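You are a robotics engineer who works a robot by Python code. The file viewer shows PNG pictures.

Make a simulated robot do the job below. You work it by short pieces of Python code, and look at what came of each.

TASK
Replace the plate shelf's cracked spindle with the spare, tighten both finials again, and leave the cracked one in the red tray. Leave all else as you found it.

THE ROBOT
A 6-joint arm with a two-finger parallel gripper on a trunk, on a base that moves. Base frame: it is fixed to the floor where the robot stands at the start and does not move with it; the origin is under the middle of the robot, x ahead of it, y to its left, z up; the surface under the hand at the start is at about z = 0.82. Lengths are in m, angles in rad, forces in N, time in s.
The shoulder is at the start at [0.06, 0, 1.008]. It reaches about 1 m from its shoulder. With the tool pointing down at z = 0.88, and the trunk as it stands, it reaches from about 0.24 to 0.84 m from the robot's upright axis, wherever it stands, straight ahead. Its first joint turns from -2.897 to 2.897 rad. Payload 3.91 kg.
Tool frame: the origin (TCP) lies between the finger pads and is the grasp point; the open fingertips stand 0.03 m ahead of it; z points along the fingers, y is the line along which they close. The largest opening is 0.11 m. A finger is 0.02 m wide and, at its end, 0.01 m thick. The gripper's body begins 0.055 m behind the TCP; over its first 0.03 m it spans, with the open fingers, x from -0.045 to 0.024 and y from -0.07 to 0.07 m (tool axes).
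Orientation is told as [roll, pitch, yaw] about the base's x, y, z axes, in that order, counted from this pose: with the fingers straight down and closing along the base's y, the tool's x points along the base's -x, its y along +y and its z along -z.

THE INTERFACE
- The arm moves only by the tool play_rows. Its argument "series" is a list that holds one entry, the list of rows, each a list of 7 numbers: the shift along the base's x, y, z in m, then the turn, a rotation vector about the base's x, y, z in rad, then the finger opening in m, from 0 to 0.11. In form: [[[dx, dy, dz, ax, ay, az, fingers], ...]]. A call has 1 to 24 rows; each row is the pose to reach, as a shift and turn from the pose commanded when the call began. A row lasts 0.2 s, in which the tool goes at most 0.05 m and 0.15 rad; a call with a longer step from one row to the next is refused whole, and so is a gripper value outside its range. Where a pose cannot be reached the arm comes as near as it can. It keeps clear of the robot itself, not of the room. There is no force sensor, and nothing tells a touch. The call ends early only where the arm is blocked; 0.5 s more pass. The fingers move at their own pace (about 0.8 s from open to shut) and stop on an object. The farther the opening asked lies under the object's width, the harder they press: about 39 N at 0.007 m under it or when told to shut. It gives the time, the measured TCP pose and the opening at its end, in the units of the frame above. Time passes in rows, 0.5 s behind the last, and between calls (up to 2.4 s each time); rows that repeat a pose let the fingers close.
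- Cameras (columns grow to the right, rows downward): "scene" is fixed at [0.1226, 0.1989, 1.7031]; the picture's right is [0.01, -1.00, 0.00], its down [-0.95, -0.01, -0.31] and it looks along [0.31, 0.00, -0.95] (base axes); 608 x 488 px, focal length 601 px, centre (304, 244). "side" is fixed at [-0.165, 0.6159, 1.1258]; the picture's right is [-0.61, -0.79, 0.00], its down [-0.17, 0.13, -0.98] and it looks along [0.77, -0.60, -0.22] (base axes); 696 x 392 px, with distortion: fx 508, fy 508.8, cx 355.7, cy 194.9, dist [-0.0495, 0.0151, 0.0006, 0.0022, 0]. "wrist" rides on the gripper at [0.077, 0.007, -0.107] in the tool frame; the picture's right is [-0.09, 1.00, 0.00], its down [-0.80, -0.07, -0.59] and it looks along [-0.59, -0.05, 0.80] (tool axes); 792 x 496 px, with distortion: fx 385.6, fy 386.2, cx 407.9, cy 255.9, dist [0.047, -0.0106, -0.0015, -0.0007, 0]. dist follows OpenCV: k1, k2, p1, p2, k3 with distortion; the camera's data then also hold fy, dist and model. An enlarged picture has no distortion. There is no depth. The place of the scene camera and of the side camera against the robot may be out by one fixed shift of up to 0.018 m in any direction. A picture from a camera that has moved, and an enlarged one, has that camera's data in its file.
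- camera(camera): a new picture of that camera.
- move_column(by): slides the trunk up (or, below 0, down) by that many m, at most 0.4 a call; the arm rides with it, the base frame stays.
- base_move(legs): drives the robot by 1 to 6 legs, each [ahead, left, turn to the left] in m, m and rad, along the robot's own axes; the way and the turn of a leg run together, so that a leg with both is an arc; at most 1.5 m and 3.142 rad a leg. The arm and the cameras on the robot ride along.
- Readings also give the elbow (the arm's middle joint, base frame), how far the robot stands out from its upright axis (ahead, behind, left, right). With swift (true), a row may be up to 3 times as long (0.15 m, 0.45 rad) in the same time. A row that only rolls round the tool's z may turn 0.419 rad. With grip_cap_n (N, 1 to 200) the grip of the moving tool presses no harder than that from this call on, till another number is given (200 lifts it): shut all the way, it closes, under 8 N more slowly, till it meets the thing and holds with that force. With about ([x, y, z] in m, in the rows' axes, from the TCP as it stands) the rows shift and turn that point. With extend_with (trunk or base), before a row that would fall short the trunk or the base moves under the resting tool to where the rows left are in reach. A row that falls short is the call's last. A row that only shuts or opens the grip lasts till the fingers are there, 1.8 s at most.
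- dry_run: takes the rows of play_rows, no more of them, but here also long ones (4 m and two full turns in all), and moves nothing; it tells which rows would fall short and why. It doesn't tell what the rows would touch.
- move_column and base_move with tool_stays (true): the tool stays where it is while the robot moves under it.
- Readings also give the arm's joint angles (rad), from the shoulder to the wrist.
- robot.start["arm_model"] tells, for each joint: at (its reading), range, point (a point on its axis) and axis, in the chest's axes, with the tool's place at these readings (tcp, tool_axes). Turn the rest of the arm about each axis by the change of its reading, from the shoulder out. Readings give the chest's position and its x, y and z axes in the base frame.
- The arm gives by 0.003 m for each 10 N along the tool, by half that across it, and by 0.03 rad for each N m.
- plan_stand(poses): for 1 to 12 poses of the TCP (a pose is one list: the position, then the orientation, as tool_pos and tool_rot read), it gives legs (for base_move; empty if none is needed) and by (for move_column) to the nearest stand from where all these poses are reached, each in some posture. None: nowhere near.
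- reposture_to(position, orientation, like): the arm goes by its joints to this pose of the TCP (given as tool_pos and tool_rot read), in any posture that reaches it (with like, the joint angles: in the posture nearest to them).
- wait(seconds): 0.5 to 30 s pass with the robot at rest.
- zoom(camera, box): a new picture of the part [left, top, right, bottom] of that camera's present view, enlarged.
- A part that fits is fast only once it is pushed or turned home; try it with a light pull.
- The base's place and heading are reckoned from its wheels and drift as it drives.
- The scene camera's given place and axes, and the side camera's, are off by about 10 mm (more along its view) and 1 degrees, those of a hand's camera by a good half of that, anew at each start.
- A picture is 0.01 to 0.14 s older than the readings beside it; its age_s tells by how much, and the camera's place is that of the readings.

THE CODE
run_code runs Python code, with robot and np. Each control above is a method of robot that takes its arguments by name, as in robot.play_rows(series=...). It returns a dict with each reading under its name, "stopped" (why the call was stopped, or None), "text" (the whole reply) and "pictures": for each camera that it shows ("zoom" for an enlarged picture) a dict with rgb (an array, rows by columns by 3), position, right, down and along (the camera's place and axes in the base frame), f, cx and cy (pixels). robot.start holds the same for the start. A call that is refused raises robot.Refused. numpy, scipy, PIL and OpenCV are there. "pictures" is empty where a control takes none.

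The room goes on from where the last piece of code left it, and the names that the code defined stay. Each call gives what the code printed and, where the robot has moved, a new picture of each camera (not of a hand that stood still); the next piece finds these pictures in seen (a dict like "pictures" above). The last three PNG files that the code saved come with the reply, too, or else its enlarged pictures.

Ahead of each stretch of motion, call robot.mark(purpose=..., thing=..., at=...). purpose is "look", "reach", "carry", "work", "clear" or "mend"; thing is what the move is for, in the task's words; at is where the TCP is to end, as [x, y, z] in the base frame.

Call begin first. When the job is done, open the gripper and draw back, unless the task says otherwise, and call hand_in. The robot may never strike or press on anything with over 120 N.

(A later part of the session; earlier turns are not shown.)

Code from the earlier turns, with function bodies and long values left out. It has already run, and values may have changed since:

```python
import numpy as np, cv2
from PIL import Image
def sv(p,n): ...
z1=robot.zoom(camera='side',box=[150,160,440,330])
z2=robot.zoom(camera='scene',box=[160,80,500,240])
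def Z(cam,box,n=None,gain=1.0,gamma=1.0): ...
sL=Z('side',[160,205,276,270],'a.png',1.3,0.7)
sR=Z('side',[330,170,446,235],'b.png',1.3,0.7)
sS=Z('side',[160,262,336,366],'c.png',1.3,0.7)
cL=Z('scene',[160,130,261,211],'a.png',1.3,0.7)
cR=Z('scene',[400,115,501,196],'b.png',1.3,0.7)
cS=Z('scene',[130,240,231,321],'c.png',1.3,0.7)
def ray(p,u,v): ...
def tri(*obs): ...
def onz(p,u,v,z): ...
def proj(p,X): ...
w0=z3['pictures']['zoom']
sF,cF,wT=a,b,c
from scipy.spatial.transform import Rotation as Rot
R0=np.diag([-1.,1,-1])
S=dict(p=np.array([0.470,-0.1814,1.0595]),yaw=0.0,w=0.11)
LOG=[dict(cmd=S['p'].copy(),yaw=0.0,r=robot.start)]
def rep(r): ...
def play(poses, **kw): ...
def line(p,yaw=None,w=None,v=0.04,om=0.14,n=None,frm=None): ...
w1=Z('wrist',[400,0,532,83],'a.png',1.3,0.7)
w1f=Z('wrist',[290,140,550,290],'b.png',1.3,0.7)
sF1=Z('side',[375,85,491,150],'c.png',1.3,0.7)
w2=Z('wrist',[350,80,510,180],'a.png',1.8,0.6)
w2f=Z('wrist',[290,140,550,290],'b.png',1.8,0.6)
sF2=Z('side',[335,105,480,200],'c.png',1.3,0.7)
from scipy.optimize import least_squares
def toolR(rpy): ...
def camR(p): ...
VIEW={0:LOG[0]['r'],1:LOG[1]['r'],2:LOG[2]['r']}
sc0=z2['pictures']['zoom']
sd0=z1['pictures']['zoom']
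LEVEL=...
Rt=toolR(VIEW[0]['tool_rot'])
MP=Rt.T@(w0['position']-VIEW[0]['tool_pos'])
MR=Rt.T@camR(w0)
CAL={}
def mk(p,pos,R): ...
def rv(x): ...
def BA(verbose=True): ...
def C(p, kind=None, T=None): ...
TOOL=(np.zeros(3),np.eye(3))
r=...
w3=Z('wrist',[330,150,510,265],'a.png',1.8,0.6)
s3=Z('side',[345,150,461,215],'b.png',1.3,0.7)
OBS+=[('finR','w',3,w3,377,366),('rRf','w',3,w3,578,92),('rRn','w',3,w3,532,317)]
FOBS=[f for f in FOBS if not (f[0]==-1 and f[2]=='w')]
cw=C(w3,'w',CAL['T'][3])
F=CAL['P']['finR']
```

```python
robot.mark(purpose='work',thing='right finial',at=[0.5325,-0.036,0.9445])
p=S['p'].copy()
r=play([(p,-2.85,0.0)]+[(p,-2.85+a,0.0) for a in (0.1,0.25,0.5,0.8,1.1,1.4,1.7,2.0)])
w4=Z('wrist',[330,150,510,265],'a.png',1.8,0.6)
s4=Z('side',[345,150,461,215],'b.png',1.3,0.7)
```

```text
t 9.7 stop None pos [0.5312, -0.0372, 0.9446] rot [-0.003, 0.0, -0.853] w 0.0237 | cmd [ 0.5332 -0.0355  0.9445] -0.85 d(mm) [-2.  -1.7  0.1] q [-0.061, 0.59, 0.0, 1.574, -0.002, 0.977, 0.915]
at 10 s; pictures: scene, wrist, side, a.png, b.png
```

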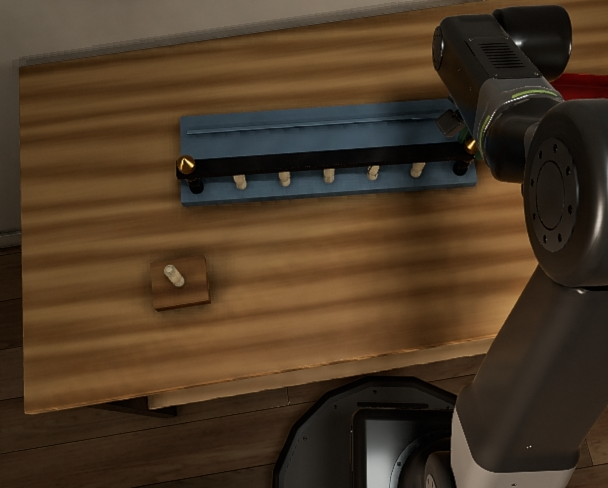

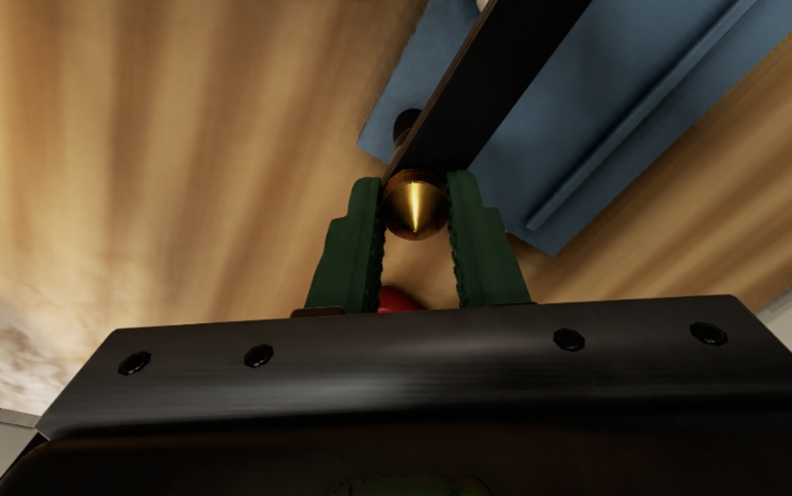

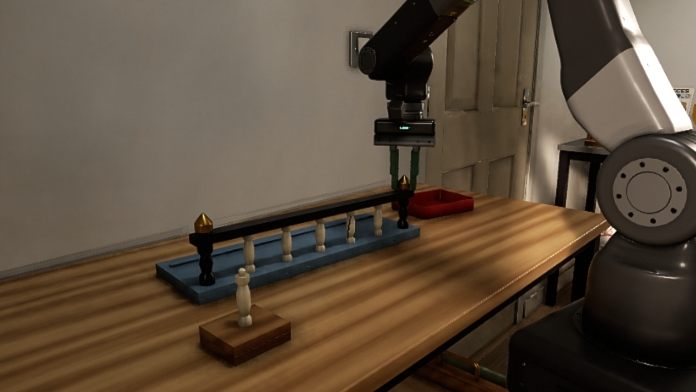

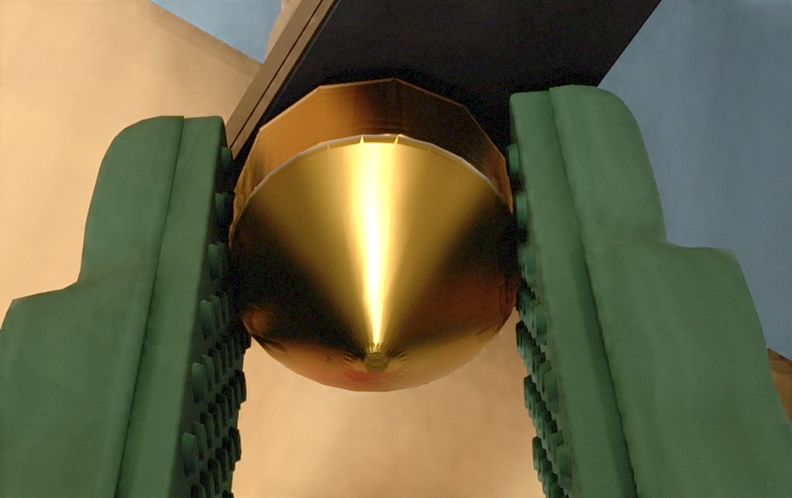

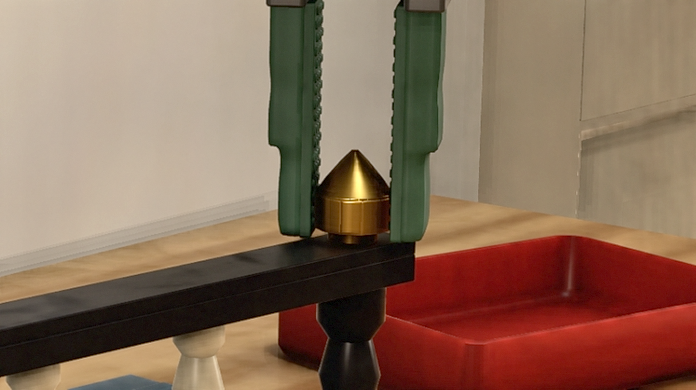

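```python
def pair(a,b,box,n,s=4,gain=1.5,gamma=0.6):
    l,t,rr,bb=box
    ims=[cv2.resize(p['rgb'][t:bb,l:rr],None,fx=s,fy=s,interpolation=cv2.INTER_CUBIC) for p in (a,b)]
    im=np.hstack(ims).astype(float)/255
    Image.fromarray((np.clip(im*gain,0,1)**gamma*255).astype(np.uint8)).save(n)
pair(s3,s4,(300,135,430,300),'a.png')
def shift(a,b,box,m=12):
    l,t,rr,bb=box
    g=lambda p:cv2.GaussianBlur(cv2.cvtColor(p['rgb'],cv2.COLOR_RGB2GRAY).astype(np.float32),(0,0),1)
    A=g(a)[t:bb,l:rr];B=g(b)[t-m:bb+m,l-m:rr+m]
    c=cv2.matchTemplate(B,A,cv2.TM_CCOEFF_NORMED);j,i=np.unravel_index(c.argmax(),c.shape)
    f=lambda a,b,c_:0.5*(a-c_)/(a-2*b+c_)
    if 0<i<2*m and 0<j<2*m: return round(float(i-m+f(*c[j,i-1:i+2])),2),round(float(j-m+f(*c[j-1:j+2,i])),2),round(float(c.max()),3)
    return i-m,j-m,c.max()
print(shift(s3,s4,(160,320,240,375)),shift(s3,s4,(305,300,400,375)),shift(s3,s4,(520,220,640,300)))
cL4=Z('scene',[160,130,261,211]);print(shift(cL,cL4,(90,140,280,400)))
sL4=Z('side',[160,205,276,270]);print(shift(sL,sL4,(160,30,350,260)))
```

```text
(0.75, 0.7, 0.997) (1.61, 0.76, 0.989) (-0.01, 0.01, 1.0)
(-2.28, 0.05, 0.999)
(-2.3, 0.45, 0.999)
at 10 s; pictures: a.png
```

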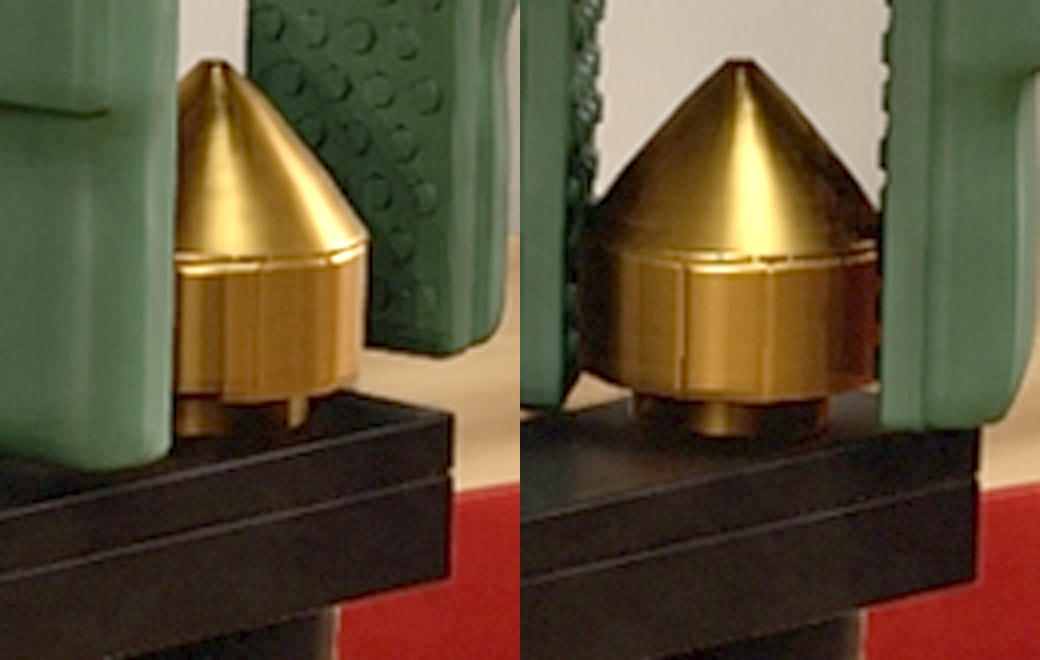

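```python
def roll(yaw,dz=0,w=None,om=0.3,xy=None):
    p=S['p'].copy();p[2]+=dz
    if xy is not None: p[:2]=xy
    return line(p,yaw,w,om=om)
try:
    r=play(roll(2.85,0.0015,xy=[0.5328,-0.0358]))
except robot.Refused as e:
    print('refused',e)
w5=Z('wrist',[330,150,510,265],'a.png',1.8,0.6)
s5=Z('side',[345,150,461,215],'b.png',1.3,0.7)
print(shift(s3,s5,(160,320,240,375)),shift(s3,s5,(305,300,400,375)))
```

```text
t 12.7 stop None pos [0.5313, -0.0363, 0.9451] rot [-0.002, -0.004, 2.85] w 0.0237 | cmd [ 0.5328 -0.0358  0.946 ] 2.85 d(mm) [-1.5 -0.5 -0.9] q [-0.061, 0.59, 0.0, 1.571, 0.003, 0.984, -2.789]
(-0.46, 0.0, 0.998) (-0.38, 0.11, 0.992)
at 13 s; pictures: scene, wrist, side, a.png, b.png
```

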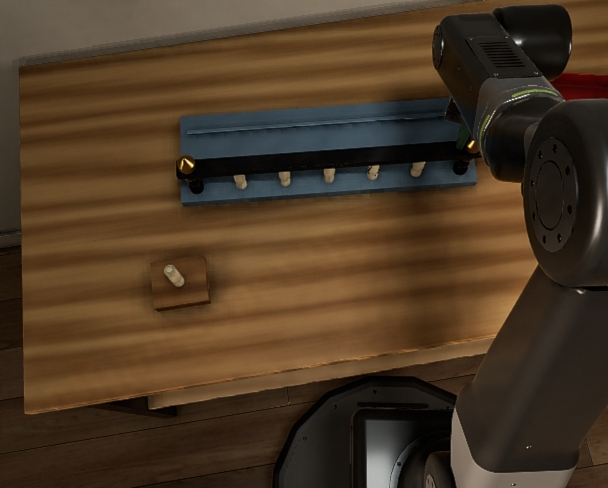

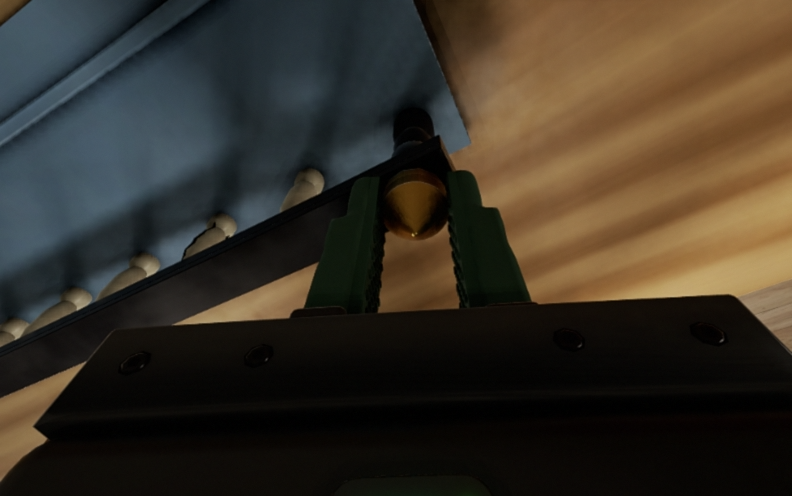

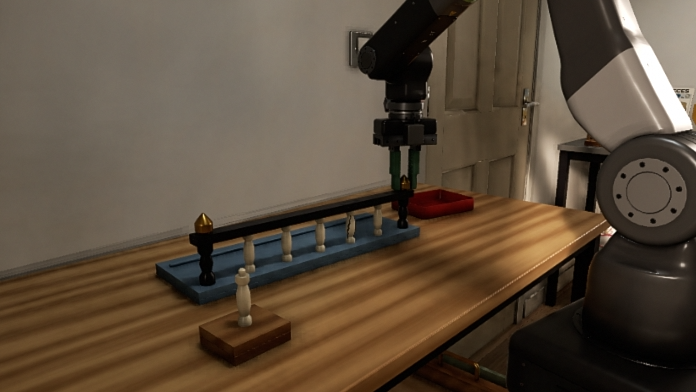

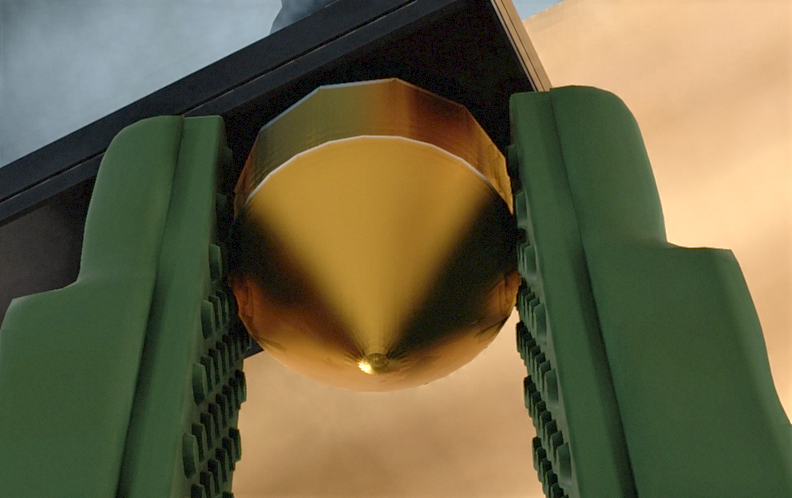

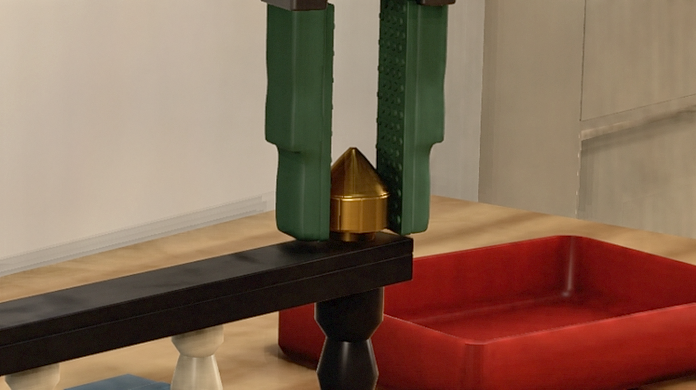

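```python
p=S['p']+[0,0,0.002]
r=play([(p,2.85,0.0)])
s6=Z('side',[345,150,461,215],'b.png',1.3,0.7)
print('rail',shift(s3,s6,(160,320,240,375)),shift(s3,s6,(305,300,400,375)),'fin',shift(s5,s6,(335,140,375,225)))
pair(s5,s6,(300,135,430,300),'a.png')
```

```text
t 13.1 stop None pos [0.5317, -0.0364, 0.9452] rot [-0.004, -0.004, 2.849] w 0.0237 | cmd [ 0.5328 -0.0358  0.948 ] 2.85 d(mm) [-1.1 -0.6 -2.8] q [-0.061, 0.59, 0.0, 1.571, 0.003, 0.984, -2.789]
rail (-1.1, -0.19, 0.998) (-1.07, -0.22, 0.995) fin (-0.73, -0.25, 0.995)
at 13 s; pictures: scene, wrist, side, b.png, a.png
```

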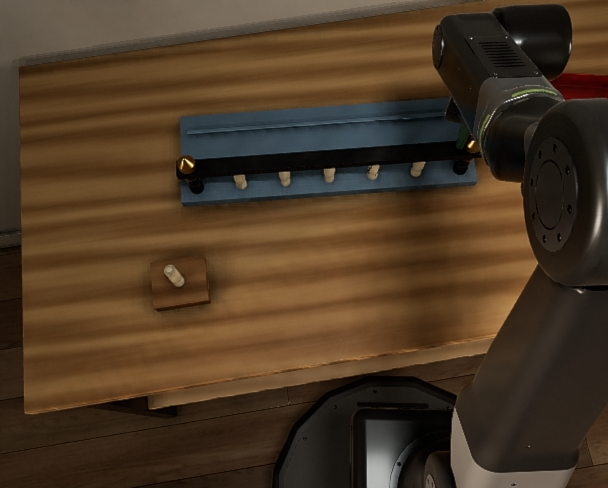

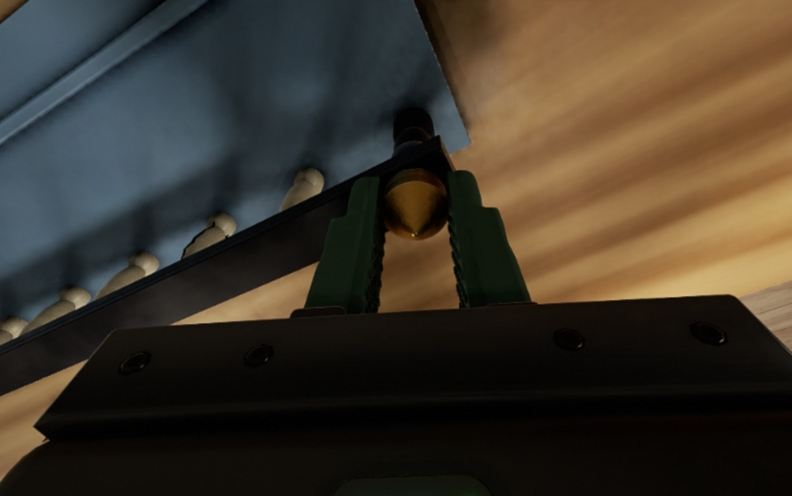

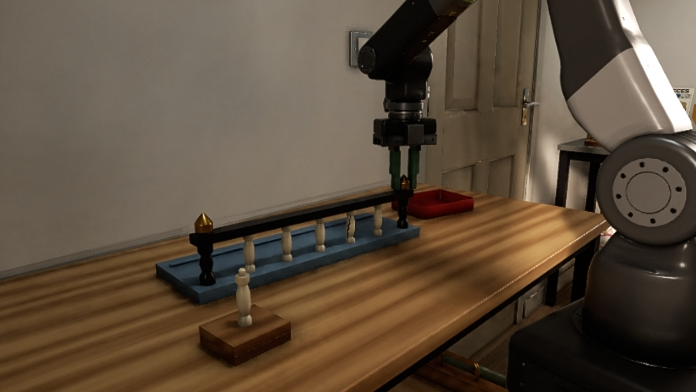

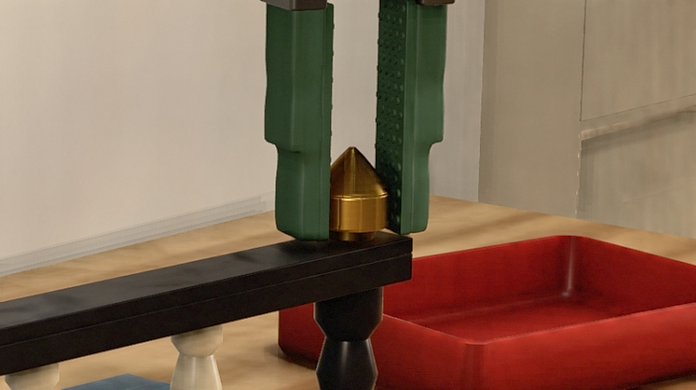

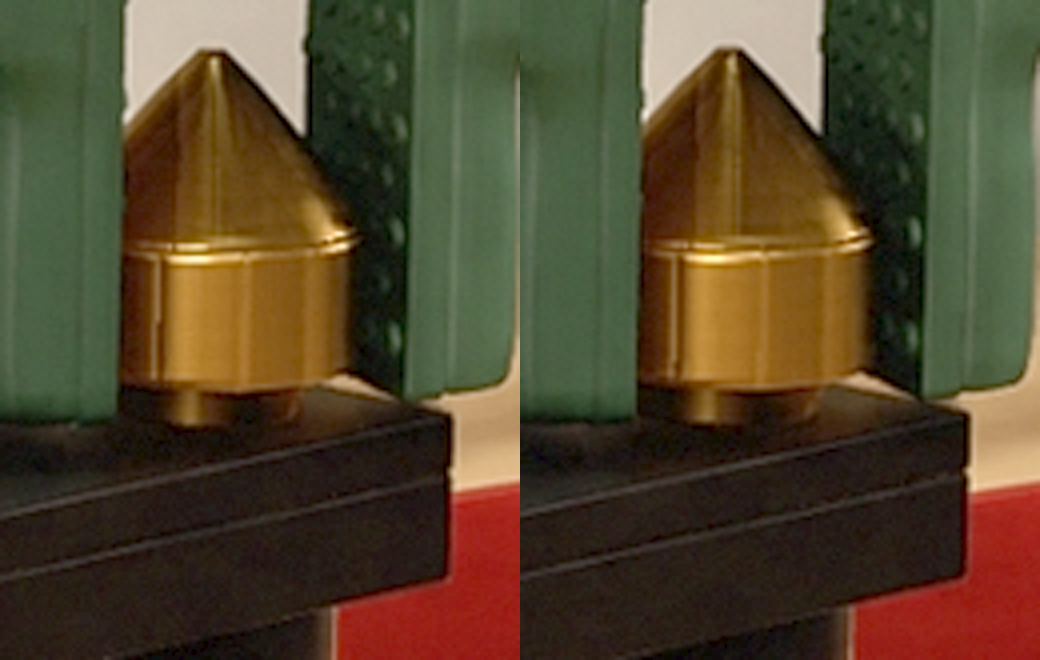

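```python
def rewind(p,yaw,w=0.038,om=0.39):
    p=np.array(p,float);y0=S['yaw'];n=int(np.ceil(abs(yaw-y0)/om))
    return [(p,y0,w)]+[(p,y0+(yaw-y0)*k/n,w) for k in range(1,n+1)]
p=np.array([0.5326,-0.0357,0.9455])
r=play(rewind(p,-2.87)+[(p,-2.87,0.0)])
r=play(roll(2.89,0.003,om=0.32))
s7=Z('side',[345,150,461,215],'b.png',1.3,0.7)
w7=Z('wrist',[330,150,510,265],'c.png',1.8,0.6)
print('rail',shift(s3,s7,(160,320,240,375)),shift(s3,s7,(305,300,400,375)),'fin',shift(s5,s7,(335,140,375,225),20))
pair(s5,s7,(300,125,430,290),'a.png')
```

```text
t 17.2 stop None pos [0.5311, -0.036, 0.9463] rot [-0.002, 0.0, -2.872] w 0.0233 | cmd [ 0.5326 -0.0357  0.9455] -2.87 d(mm) [-1.5 -0.3  0.8] q [-0.061, 0.586, 0.0, 1.578, 0.0, 0.977, 2.934]
t 21.2 stop None pos [0.5323, -0.036, 0.946] rot [0.005, -0.001, 2.887] w 0.0232 | cmd [ 0.5326 -0.0357  0.9485] 2.89 d(mm) [-0.3 -0.3 -2.5] q [-0.063, 0.585, 0.0, 1.573, -0.002, 0.984, -2.822]
rail (0.47, -3.02, 0.995) (0.27, -1.78, 0.96) fin (0.56, -6.29, 0.989)
at 21 s; pictures: scene, wrist, side, b.png, c.png, a.png
```

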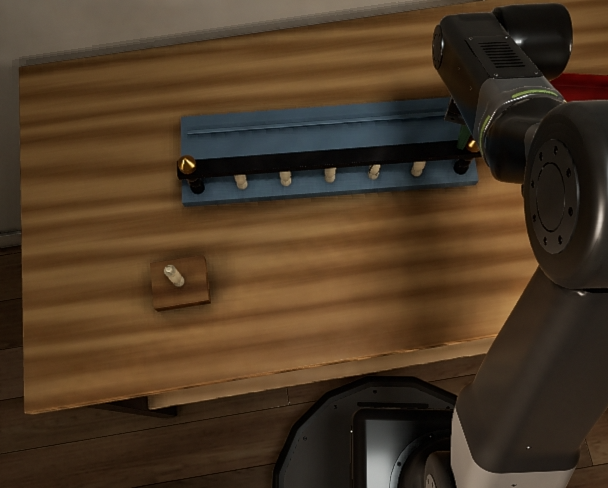

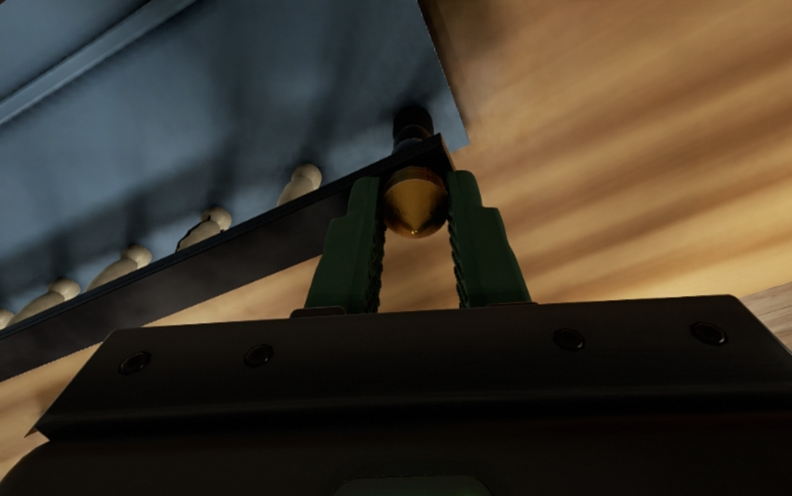

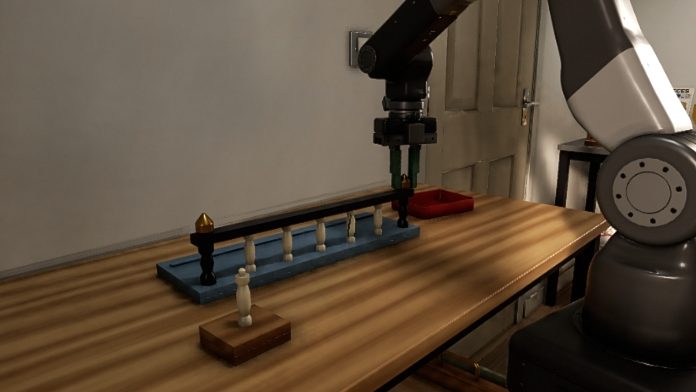

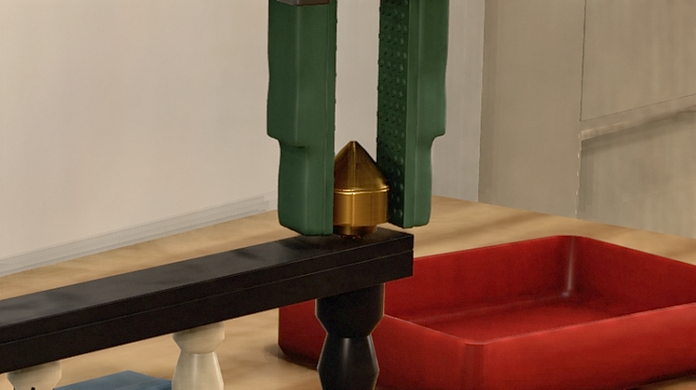

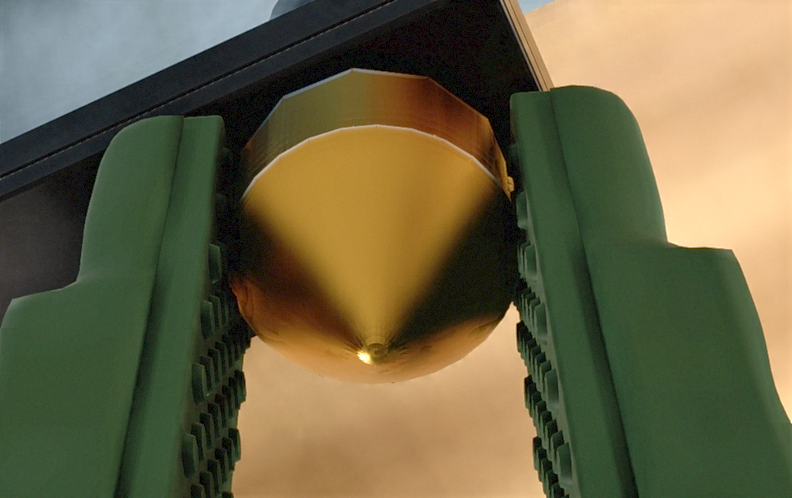

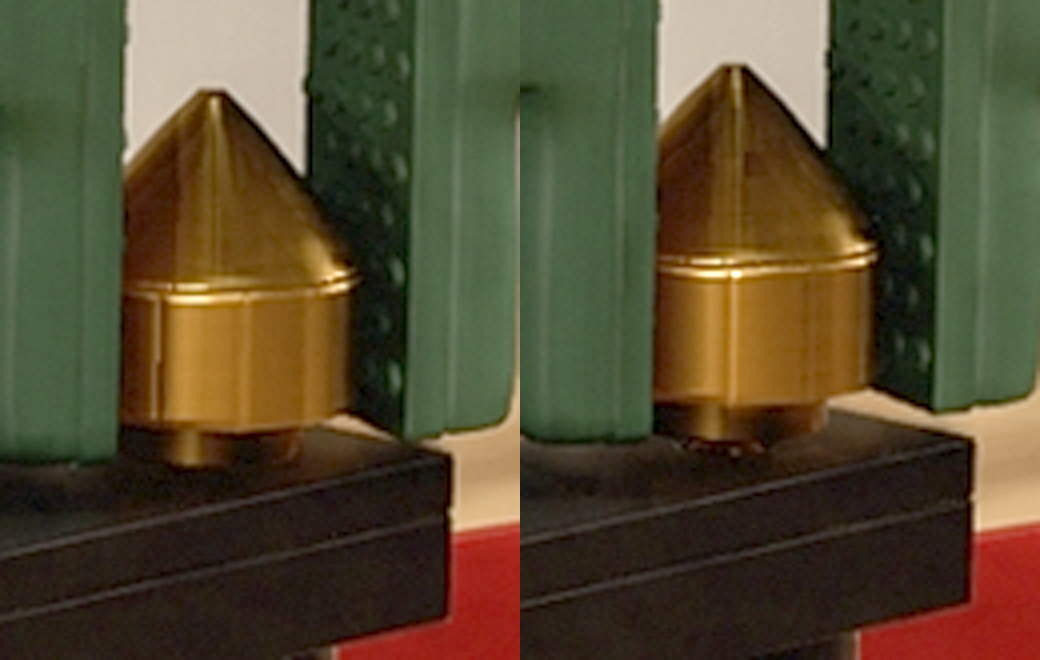

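```python
sR7=Z('side',[330,170,446,235],'b.png',1.3,0.7)
print('shelf corner',shift(sR,sR7,(480,330,560,377)),'post',shift(sR,sR7,(395,200,480,355)),'rail',shift(sR,sR7,(470,135,520,170)),'spindle',shift(sR,sR7,(250,240,325,370)))
sS7=Z('side',[160,262,336,366]);print('shelf L',shift(sS,sS7,(130,60,240,175)))
sB7=Z('side',[360,195,476,260],'a.png',1.5,0.6)
```

```text
shelf corner (1.05, -4.88, 0.778) post (0.46, -3.74, 0.956) rail (0.19, -0.77, 0.966) spindle (0.54, -2.74, 0.845)
shelf L (2.31, -0.48, 0.996)
at 21 s; pictures: b.png, a.png
```

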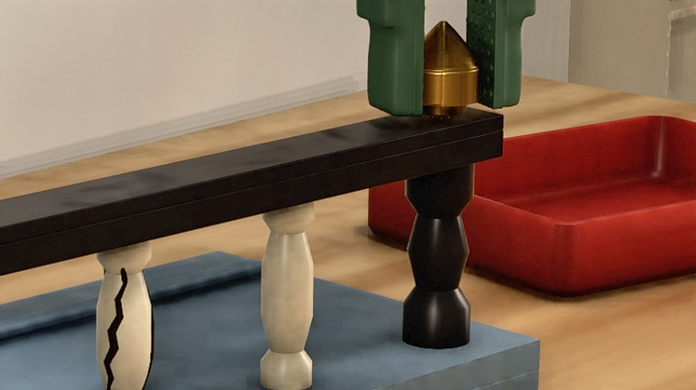

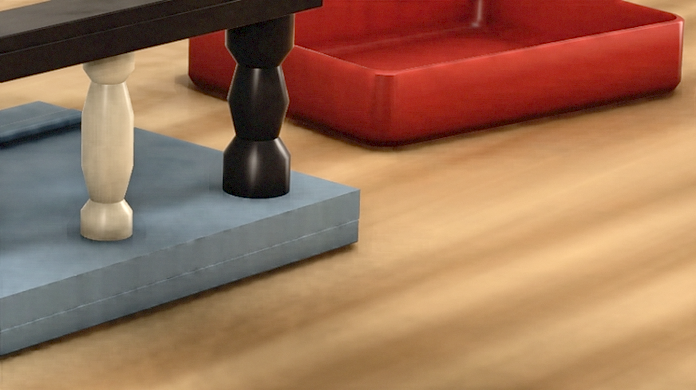

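```python
p=np.array([0.5326,-0.0357,0.9463])
r=play([(p,S['yaw'],0.0)]+rewind(p,-2.87)+[(p,-2.87,0.0)])
w8a=Z('wrist',[330,150,510,265])
r=play(roll(2.89,0.0024,om=0.32))
s8=Z('side',[345,150,461,215],'b.png',1.3,0.7)
w8=Z('wrist',[330,150,510,265])
sR8=Z('side',[330,170,446,235])
print('post',shift(sR,sR8,(395,200,480,355)),'spindle',shift(s3,s8,(160,320,240,375)),'fin',shift(s5,s8,(335,140,375,225),20))
pair(s7,s8,(300,125,430,290),'a.png');pair(w8a,w8,(200,40,560,400),'c.png',1.5,1.8)
```

```text
t 25.9 stop None pos [0.5318, -0.0372, 0.9467] rot [-0.002, 0.003, -2.874] w 0.0238 | cmd [ 0.5326 -0.0357  0.9463] -2.87 d(mm) [-0.8 -1.5  0.4] q [-0.059, 0.585, 0.0, 1.578, 0.003, 0.974, 2.932]
t 30.0 stop None pos [0.532, -0.0359, 0.9466] rot [-0.001, 0.002, 2.892] w 0.0238 | cmd [ 0.5326 -0.0357  0.9487] 2.89 d(mm) [-0.6 -0.2 -2.1] q [-0.063, 0.583, 0.0, 1.574, -0.002, 0.981, -2.827]
post (0.16, -4.03, 0.96) spindle (-0.06, -3.32, 0.995) fin (0.08, -9.6, 0.991)
at 30 s; pictures: scene, wrist, side, b.png, a.png, c.png
```

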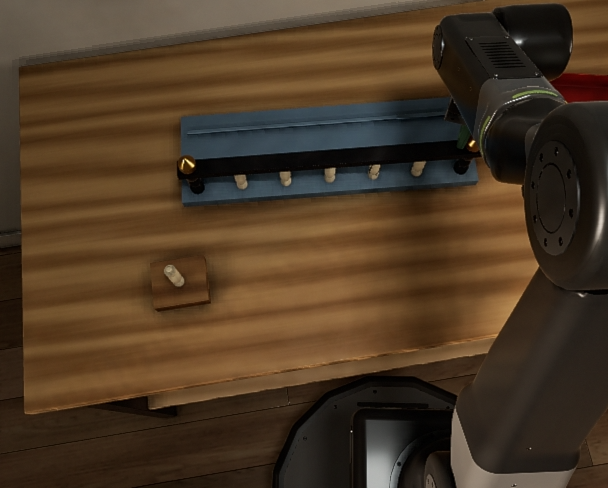

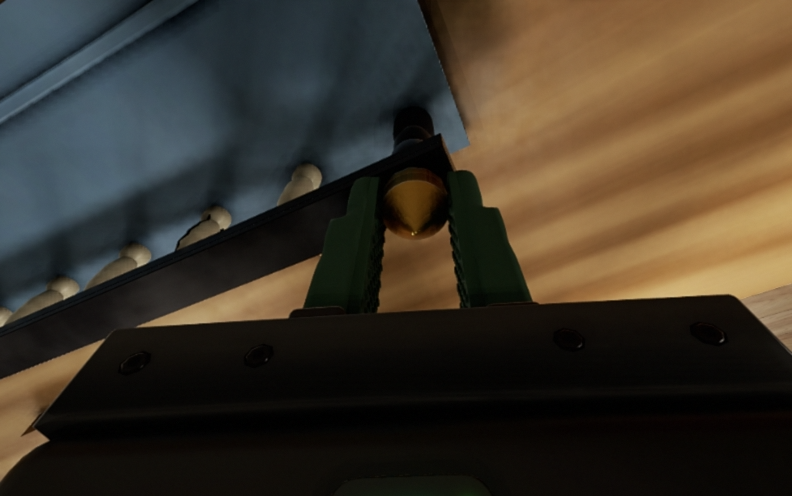

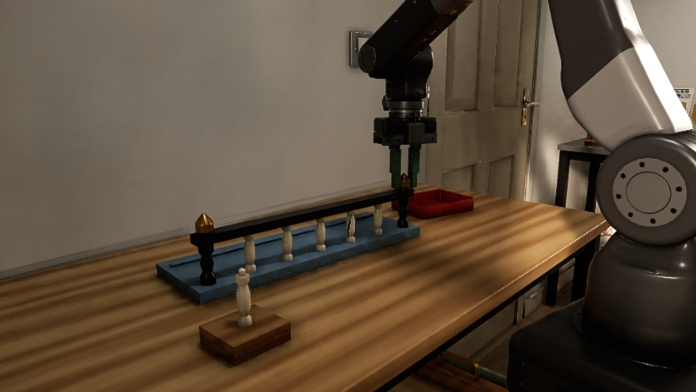

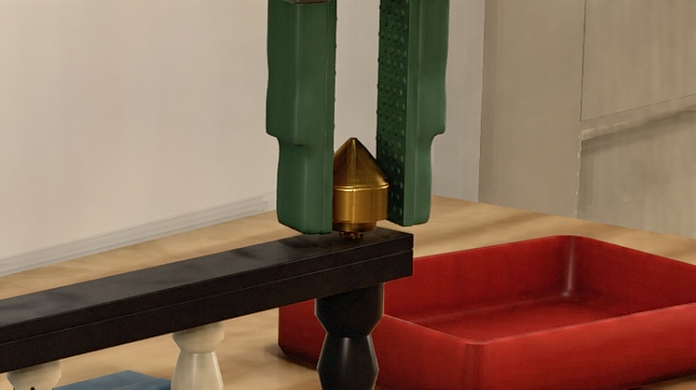

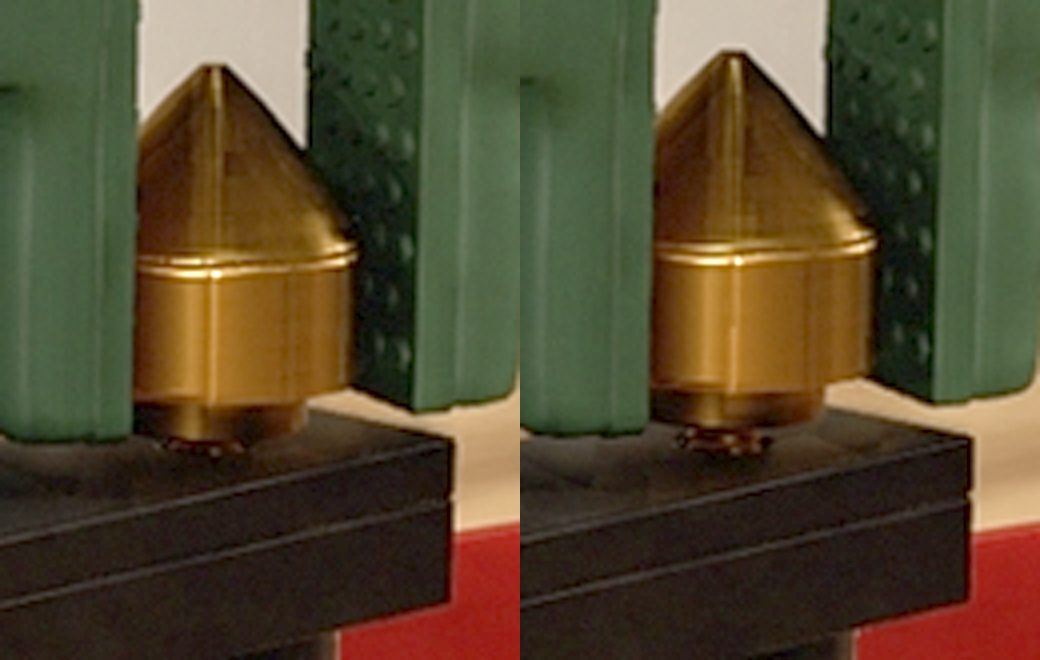

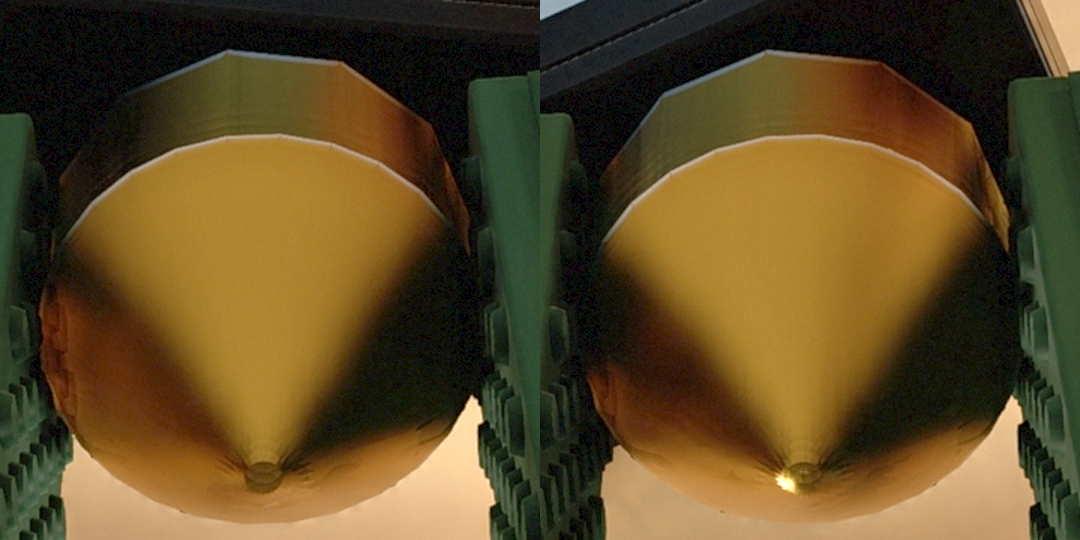

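```python
cR8=Z('scene',[400,115,501,196],'a.png',1.3,0.7)
cL8=Z('scene',[160,130,261,211])
print('R spindle',shift(cR,cR8,(50,280,170,390),20),'R post',shift(cR,cR8,(300,300,420,380),20),'L',shift(cL,cL8,(90,140,280,400),20))
```

```text
R spindle (2.54, -4.35, 0.906) R post (2.76, -4.27, 0.989) L (2.32, 0.31, 0.997)
at 30 s; pictures: a.png
```

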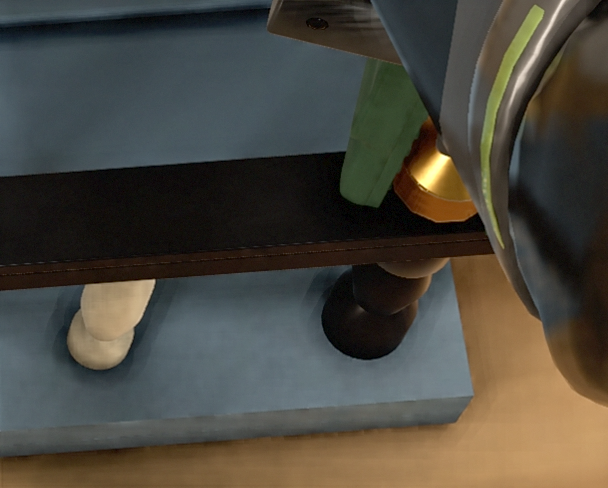

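```python
p=np.array([0.5324,-0.0357,0.9470])
r=play([(p,S['yaw'],0.0)]+rewind(p,-2.87)+[(p,-2.87,0.0)])
s9a=Z('side',[345,150,461,215]);sR9a=Z('side',[330,170,446,235])
print('post',shift(sR,sR9a,(395,200,480,355)),'spindle',shift(s3,s9a,(160,320,240,375)),'fin',shift(s3,s9a,(345,140,392,225),20))
r=play(roll(2.89,0.0022,om=0.32))
s9=Z('side',[345,150,461,215],'b.png',1.3,0.7)
sR9=Z('side',[330,170,446,235])
print('post',shift(sR,sR9,(395,200,480,355)),'spindle',shift(s3,s9,(160,320,240,375)),'fin',shift(s5,s9,(335,140,375,225),25))
pair(s8,s9,(300,115,430,280),'a.png')
```

```text
t 34.8 stop None pos [0.5324, -0.0368, 0.9476] rot [-0.005, -0.003, -2.875] w 0.0234 | cmd [ 0.5324 -0.0357  0.947 ] -2.87 d(mm) [ 0.  -1.1  0.6] q [-0.059, 0.585, 0.0, 1.573, 0.003, 0.986, 2.93]
post (1.67, -0.09, 0.947) spindle (1.22, 0.09, 0.998) fin (1.98, -7.97, 0.844)
t 38.9 stop None pos [0.5321, -0.036, 0.9486] rot [0.0, -0.001, 2.888] w 0.0234 | cmd [ 0.5324 -0.0357  0.9492] 2.89 d(mm) [-0.3 -0.3 -0.6] q [-0.061, 0.583, 0.0, 1.571, 0.002, 0.988, -2.827]
post (0.36, -2.45, 0.957) spindle (-0.03, -1.96, 0.998) fin (0.14, -11.05, 0.985)
at 39 s; pictures: scene, wrist, side, b.png, a.png
```

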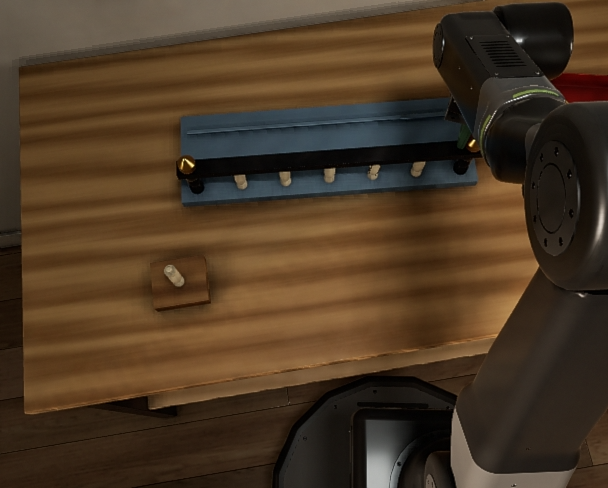

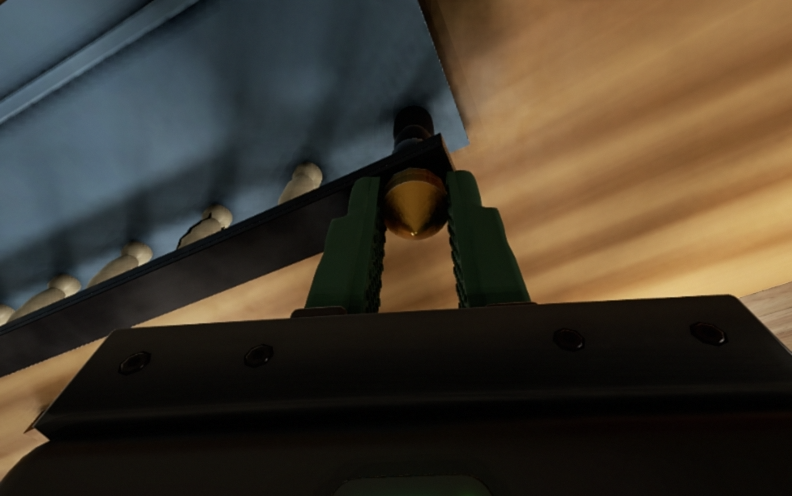

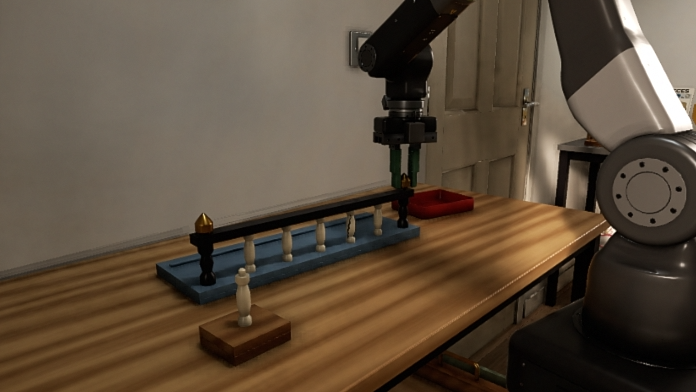

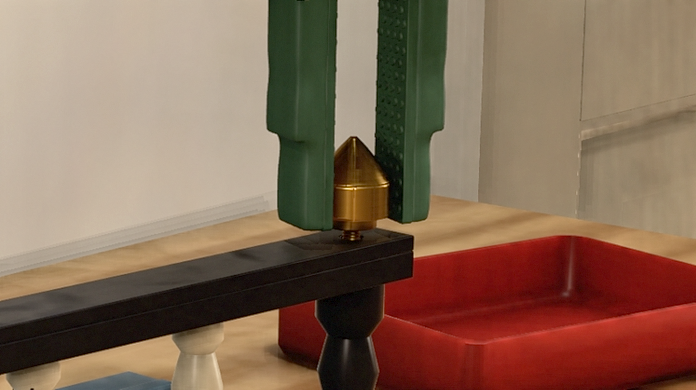

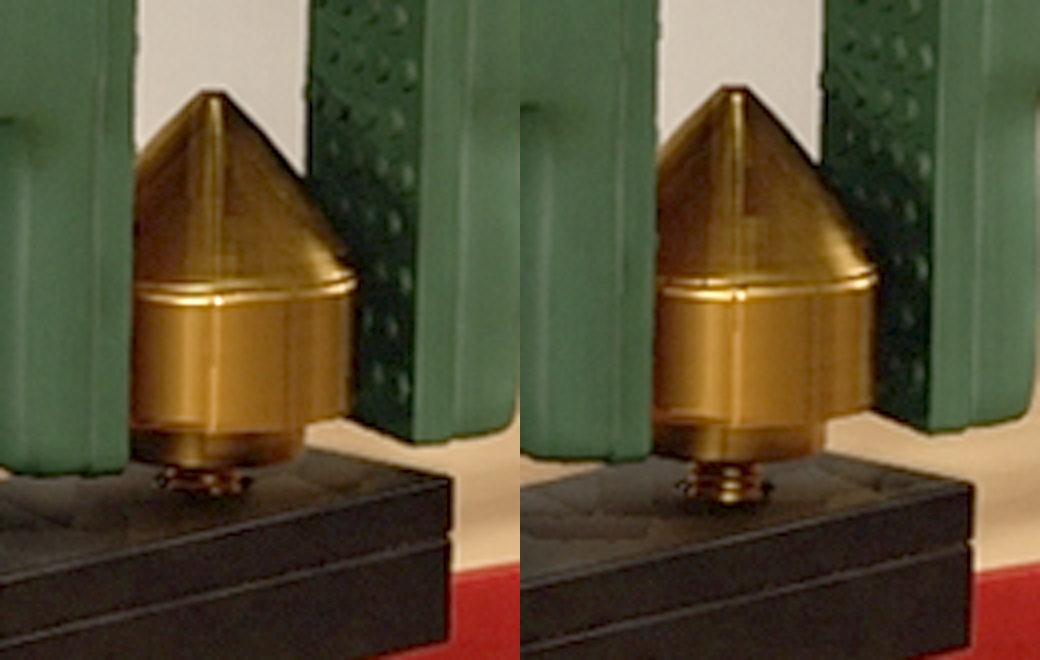

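```python
def chk(n=None):
    a=Z('side',[345,150,461,215],n,1.3,0.7);b=Z('side',[330,170,446,235])
    print('post',shift(sR,b,(395,200,480,355)),'spindle',shift(s3,a,(160,320,240,375)),'fin',shift(s5,a,(338,140,372,225),40))
    return a
p=np.array([0.5324,-0.0357,0.9477])
r=play([(p,S['yaw'],0.0)]+rewind(p,-2.87)+[(p,-2.87,0.0)])
s10a=chk()
r=play(roll(2.89,0.0025,om=0.32))
s10=chk('b.png')
pair(s9,s10,(300,115,430,280),'a.png')
```

```text
t 43.7 stop None pos [0.5313, -0.0365, 0.9481] rot [0.001, -0.003, -2.872] w 0.0237 | cmd [ 0.5324 -0.0357  0.9477] -2.87 d(mm) [-1.1 -0.8  0.4] q [-0.063, 0.585, 0.0, 1.573, -0.002, 0.984, 2.937]
post (0.04, -0.06, 0.948) spindle (-0.36, 0.06, 0.999) fin (np.int64(-40), np.int64(-19), np.float32(0.509743))
t 47.7 stop None pos [0.531, -0.0358, 0.9504] rot [0.003, -0.006, 2.895] w 0.0236 | cmd [ 0.5324 -0.0357  0.9502] 2.89 d(mm) [-1.4 -0.1  0.2] q [-0.063, 0.581, 0.0, 1.569, 0.0, 0.998, -2.833]
post (2.72, 1.07, 0.951) spindle (1.64, 0.89, 0.996) fin (1.57, -17.36, 0.986)
at 48 s; pictures: scene, wrist, side, b.png, a.png
```

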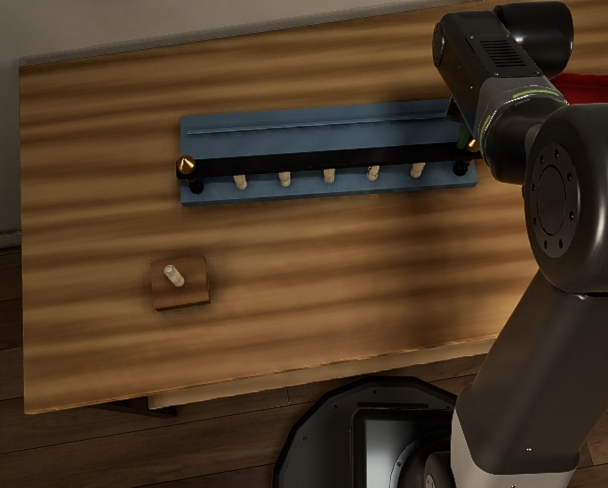

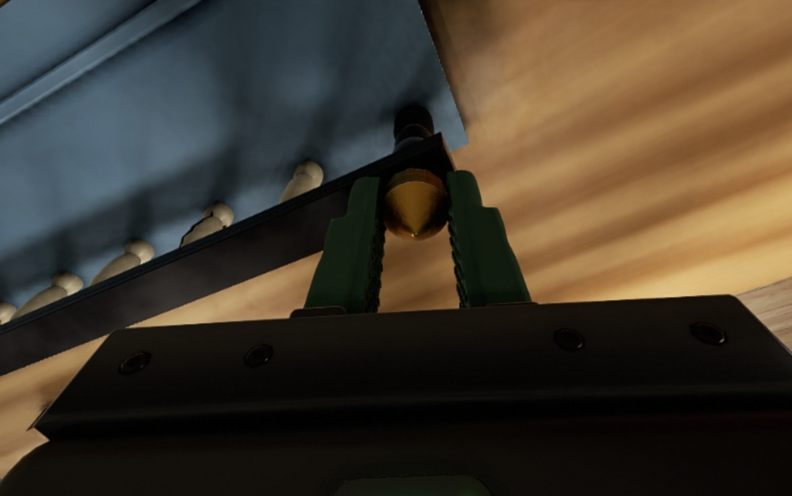

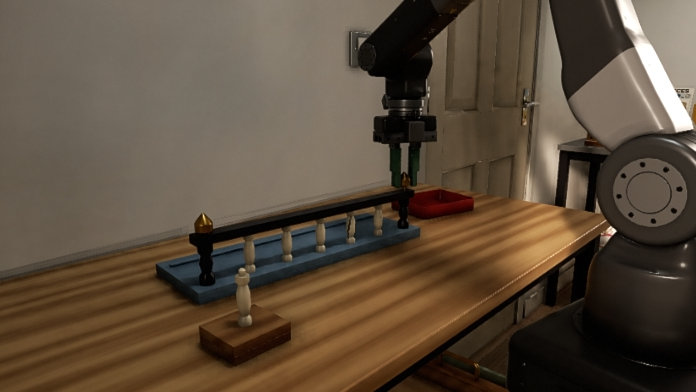

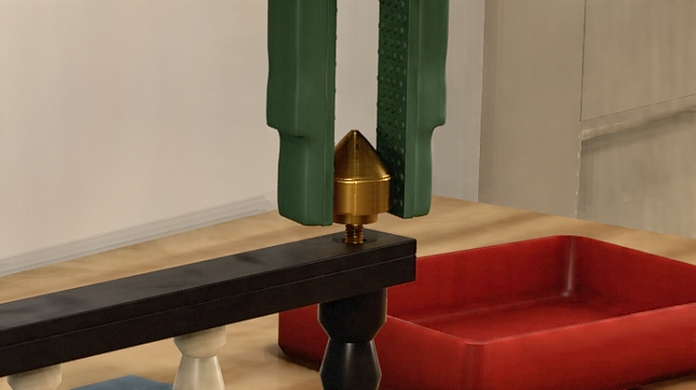

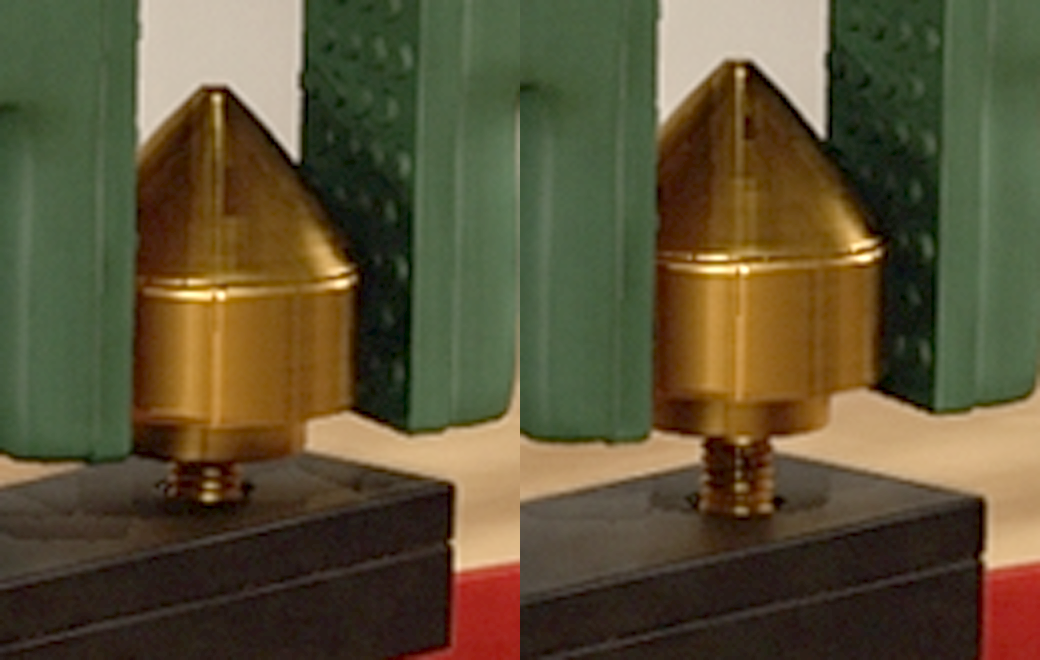

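```python
robot.mark(purpose='carry',thing='right finial',at=[0.5324,-0.0357,0.98])
p=S['p'].copy()
r=play([(p+[0,0,d],S['yaw'],0.0) for d in (0.003,0.008,0.016,0.028)])
s11=chk('b.png')
w11=Z('wrist',[330,100,510,265],'a.png',1.8,0.6)
```

```text
t 48.9 stop None pos [0.5315, -0.0356, 0.9795] rot [-0.001, 0.0, 2.892] w 0.0001 | cmd [ 0.5324 -0.0357  0.9782] 2.89 d(mm) [-0.9  0.1  1.3] q [-0.063, 0.536, 0.0, 1.543, 0.0, 1.061, -2.827]
post (2.05, 0.75, 0.951) spindle (1.11, 0.71, 0.996) fin (0.44, -5.99, 0.529)
at 49 s; pictures: scene, wrist, side, b.png, a.png
```

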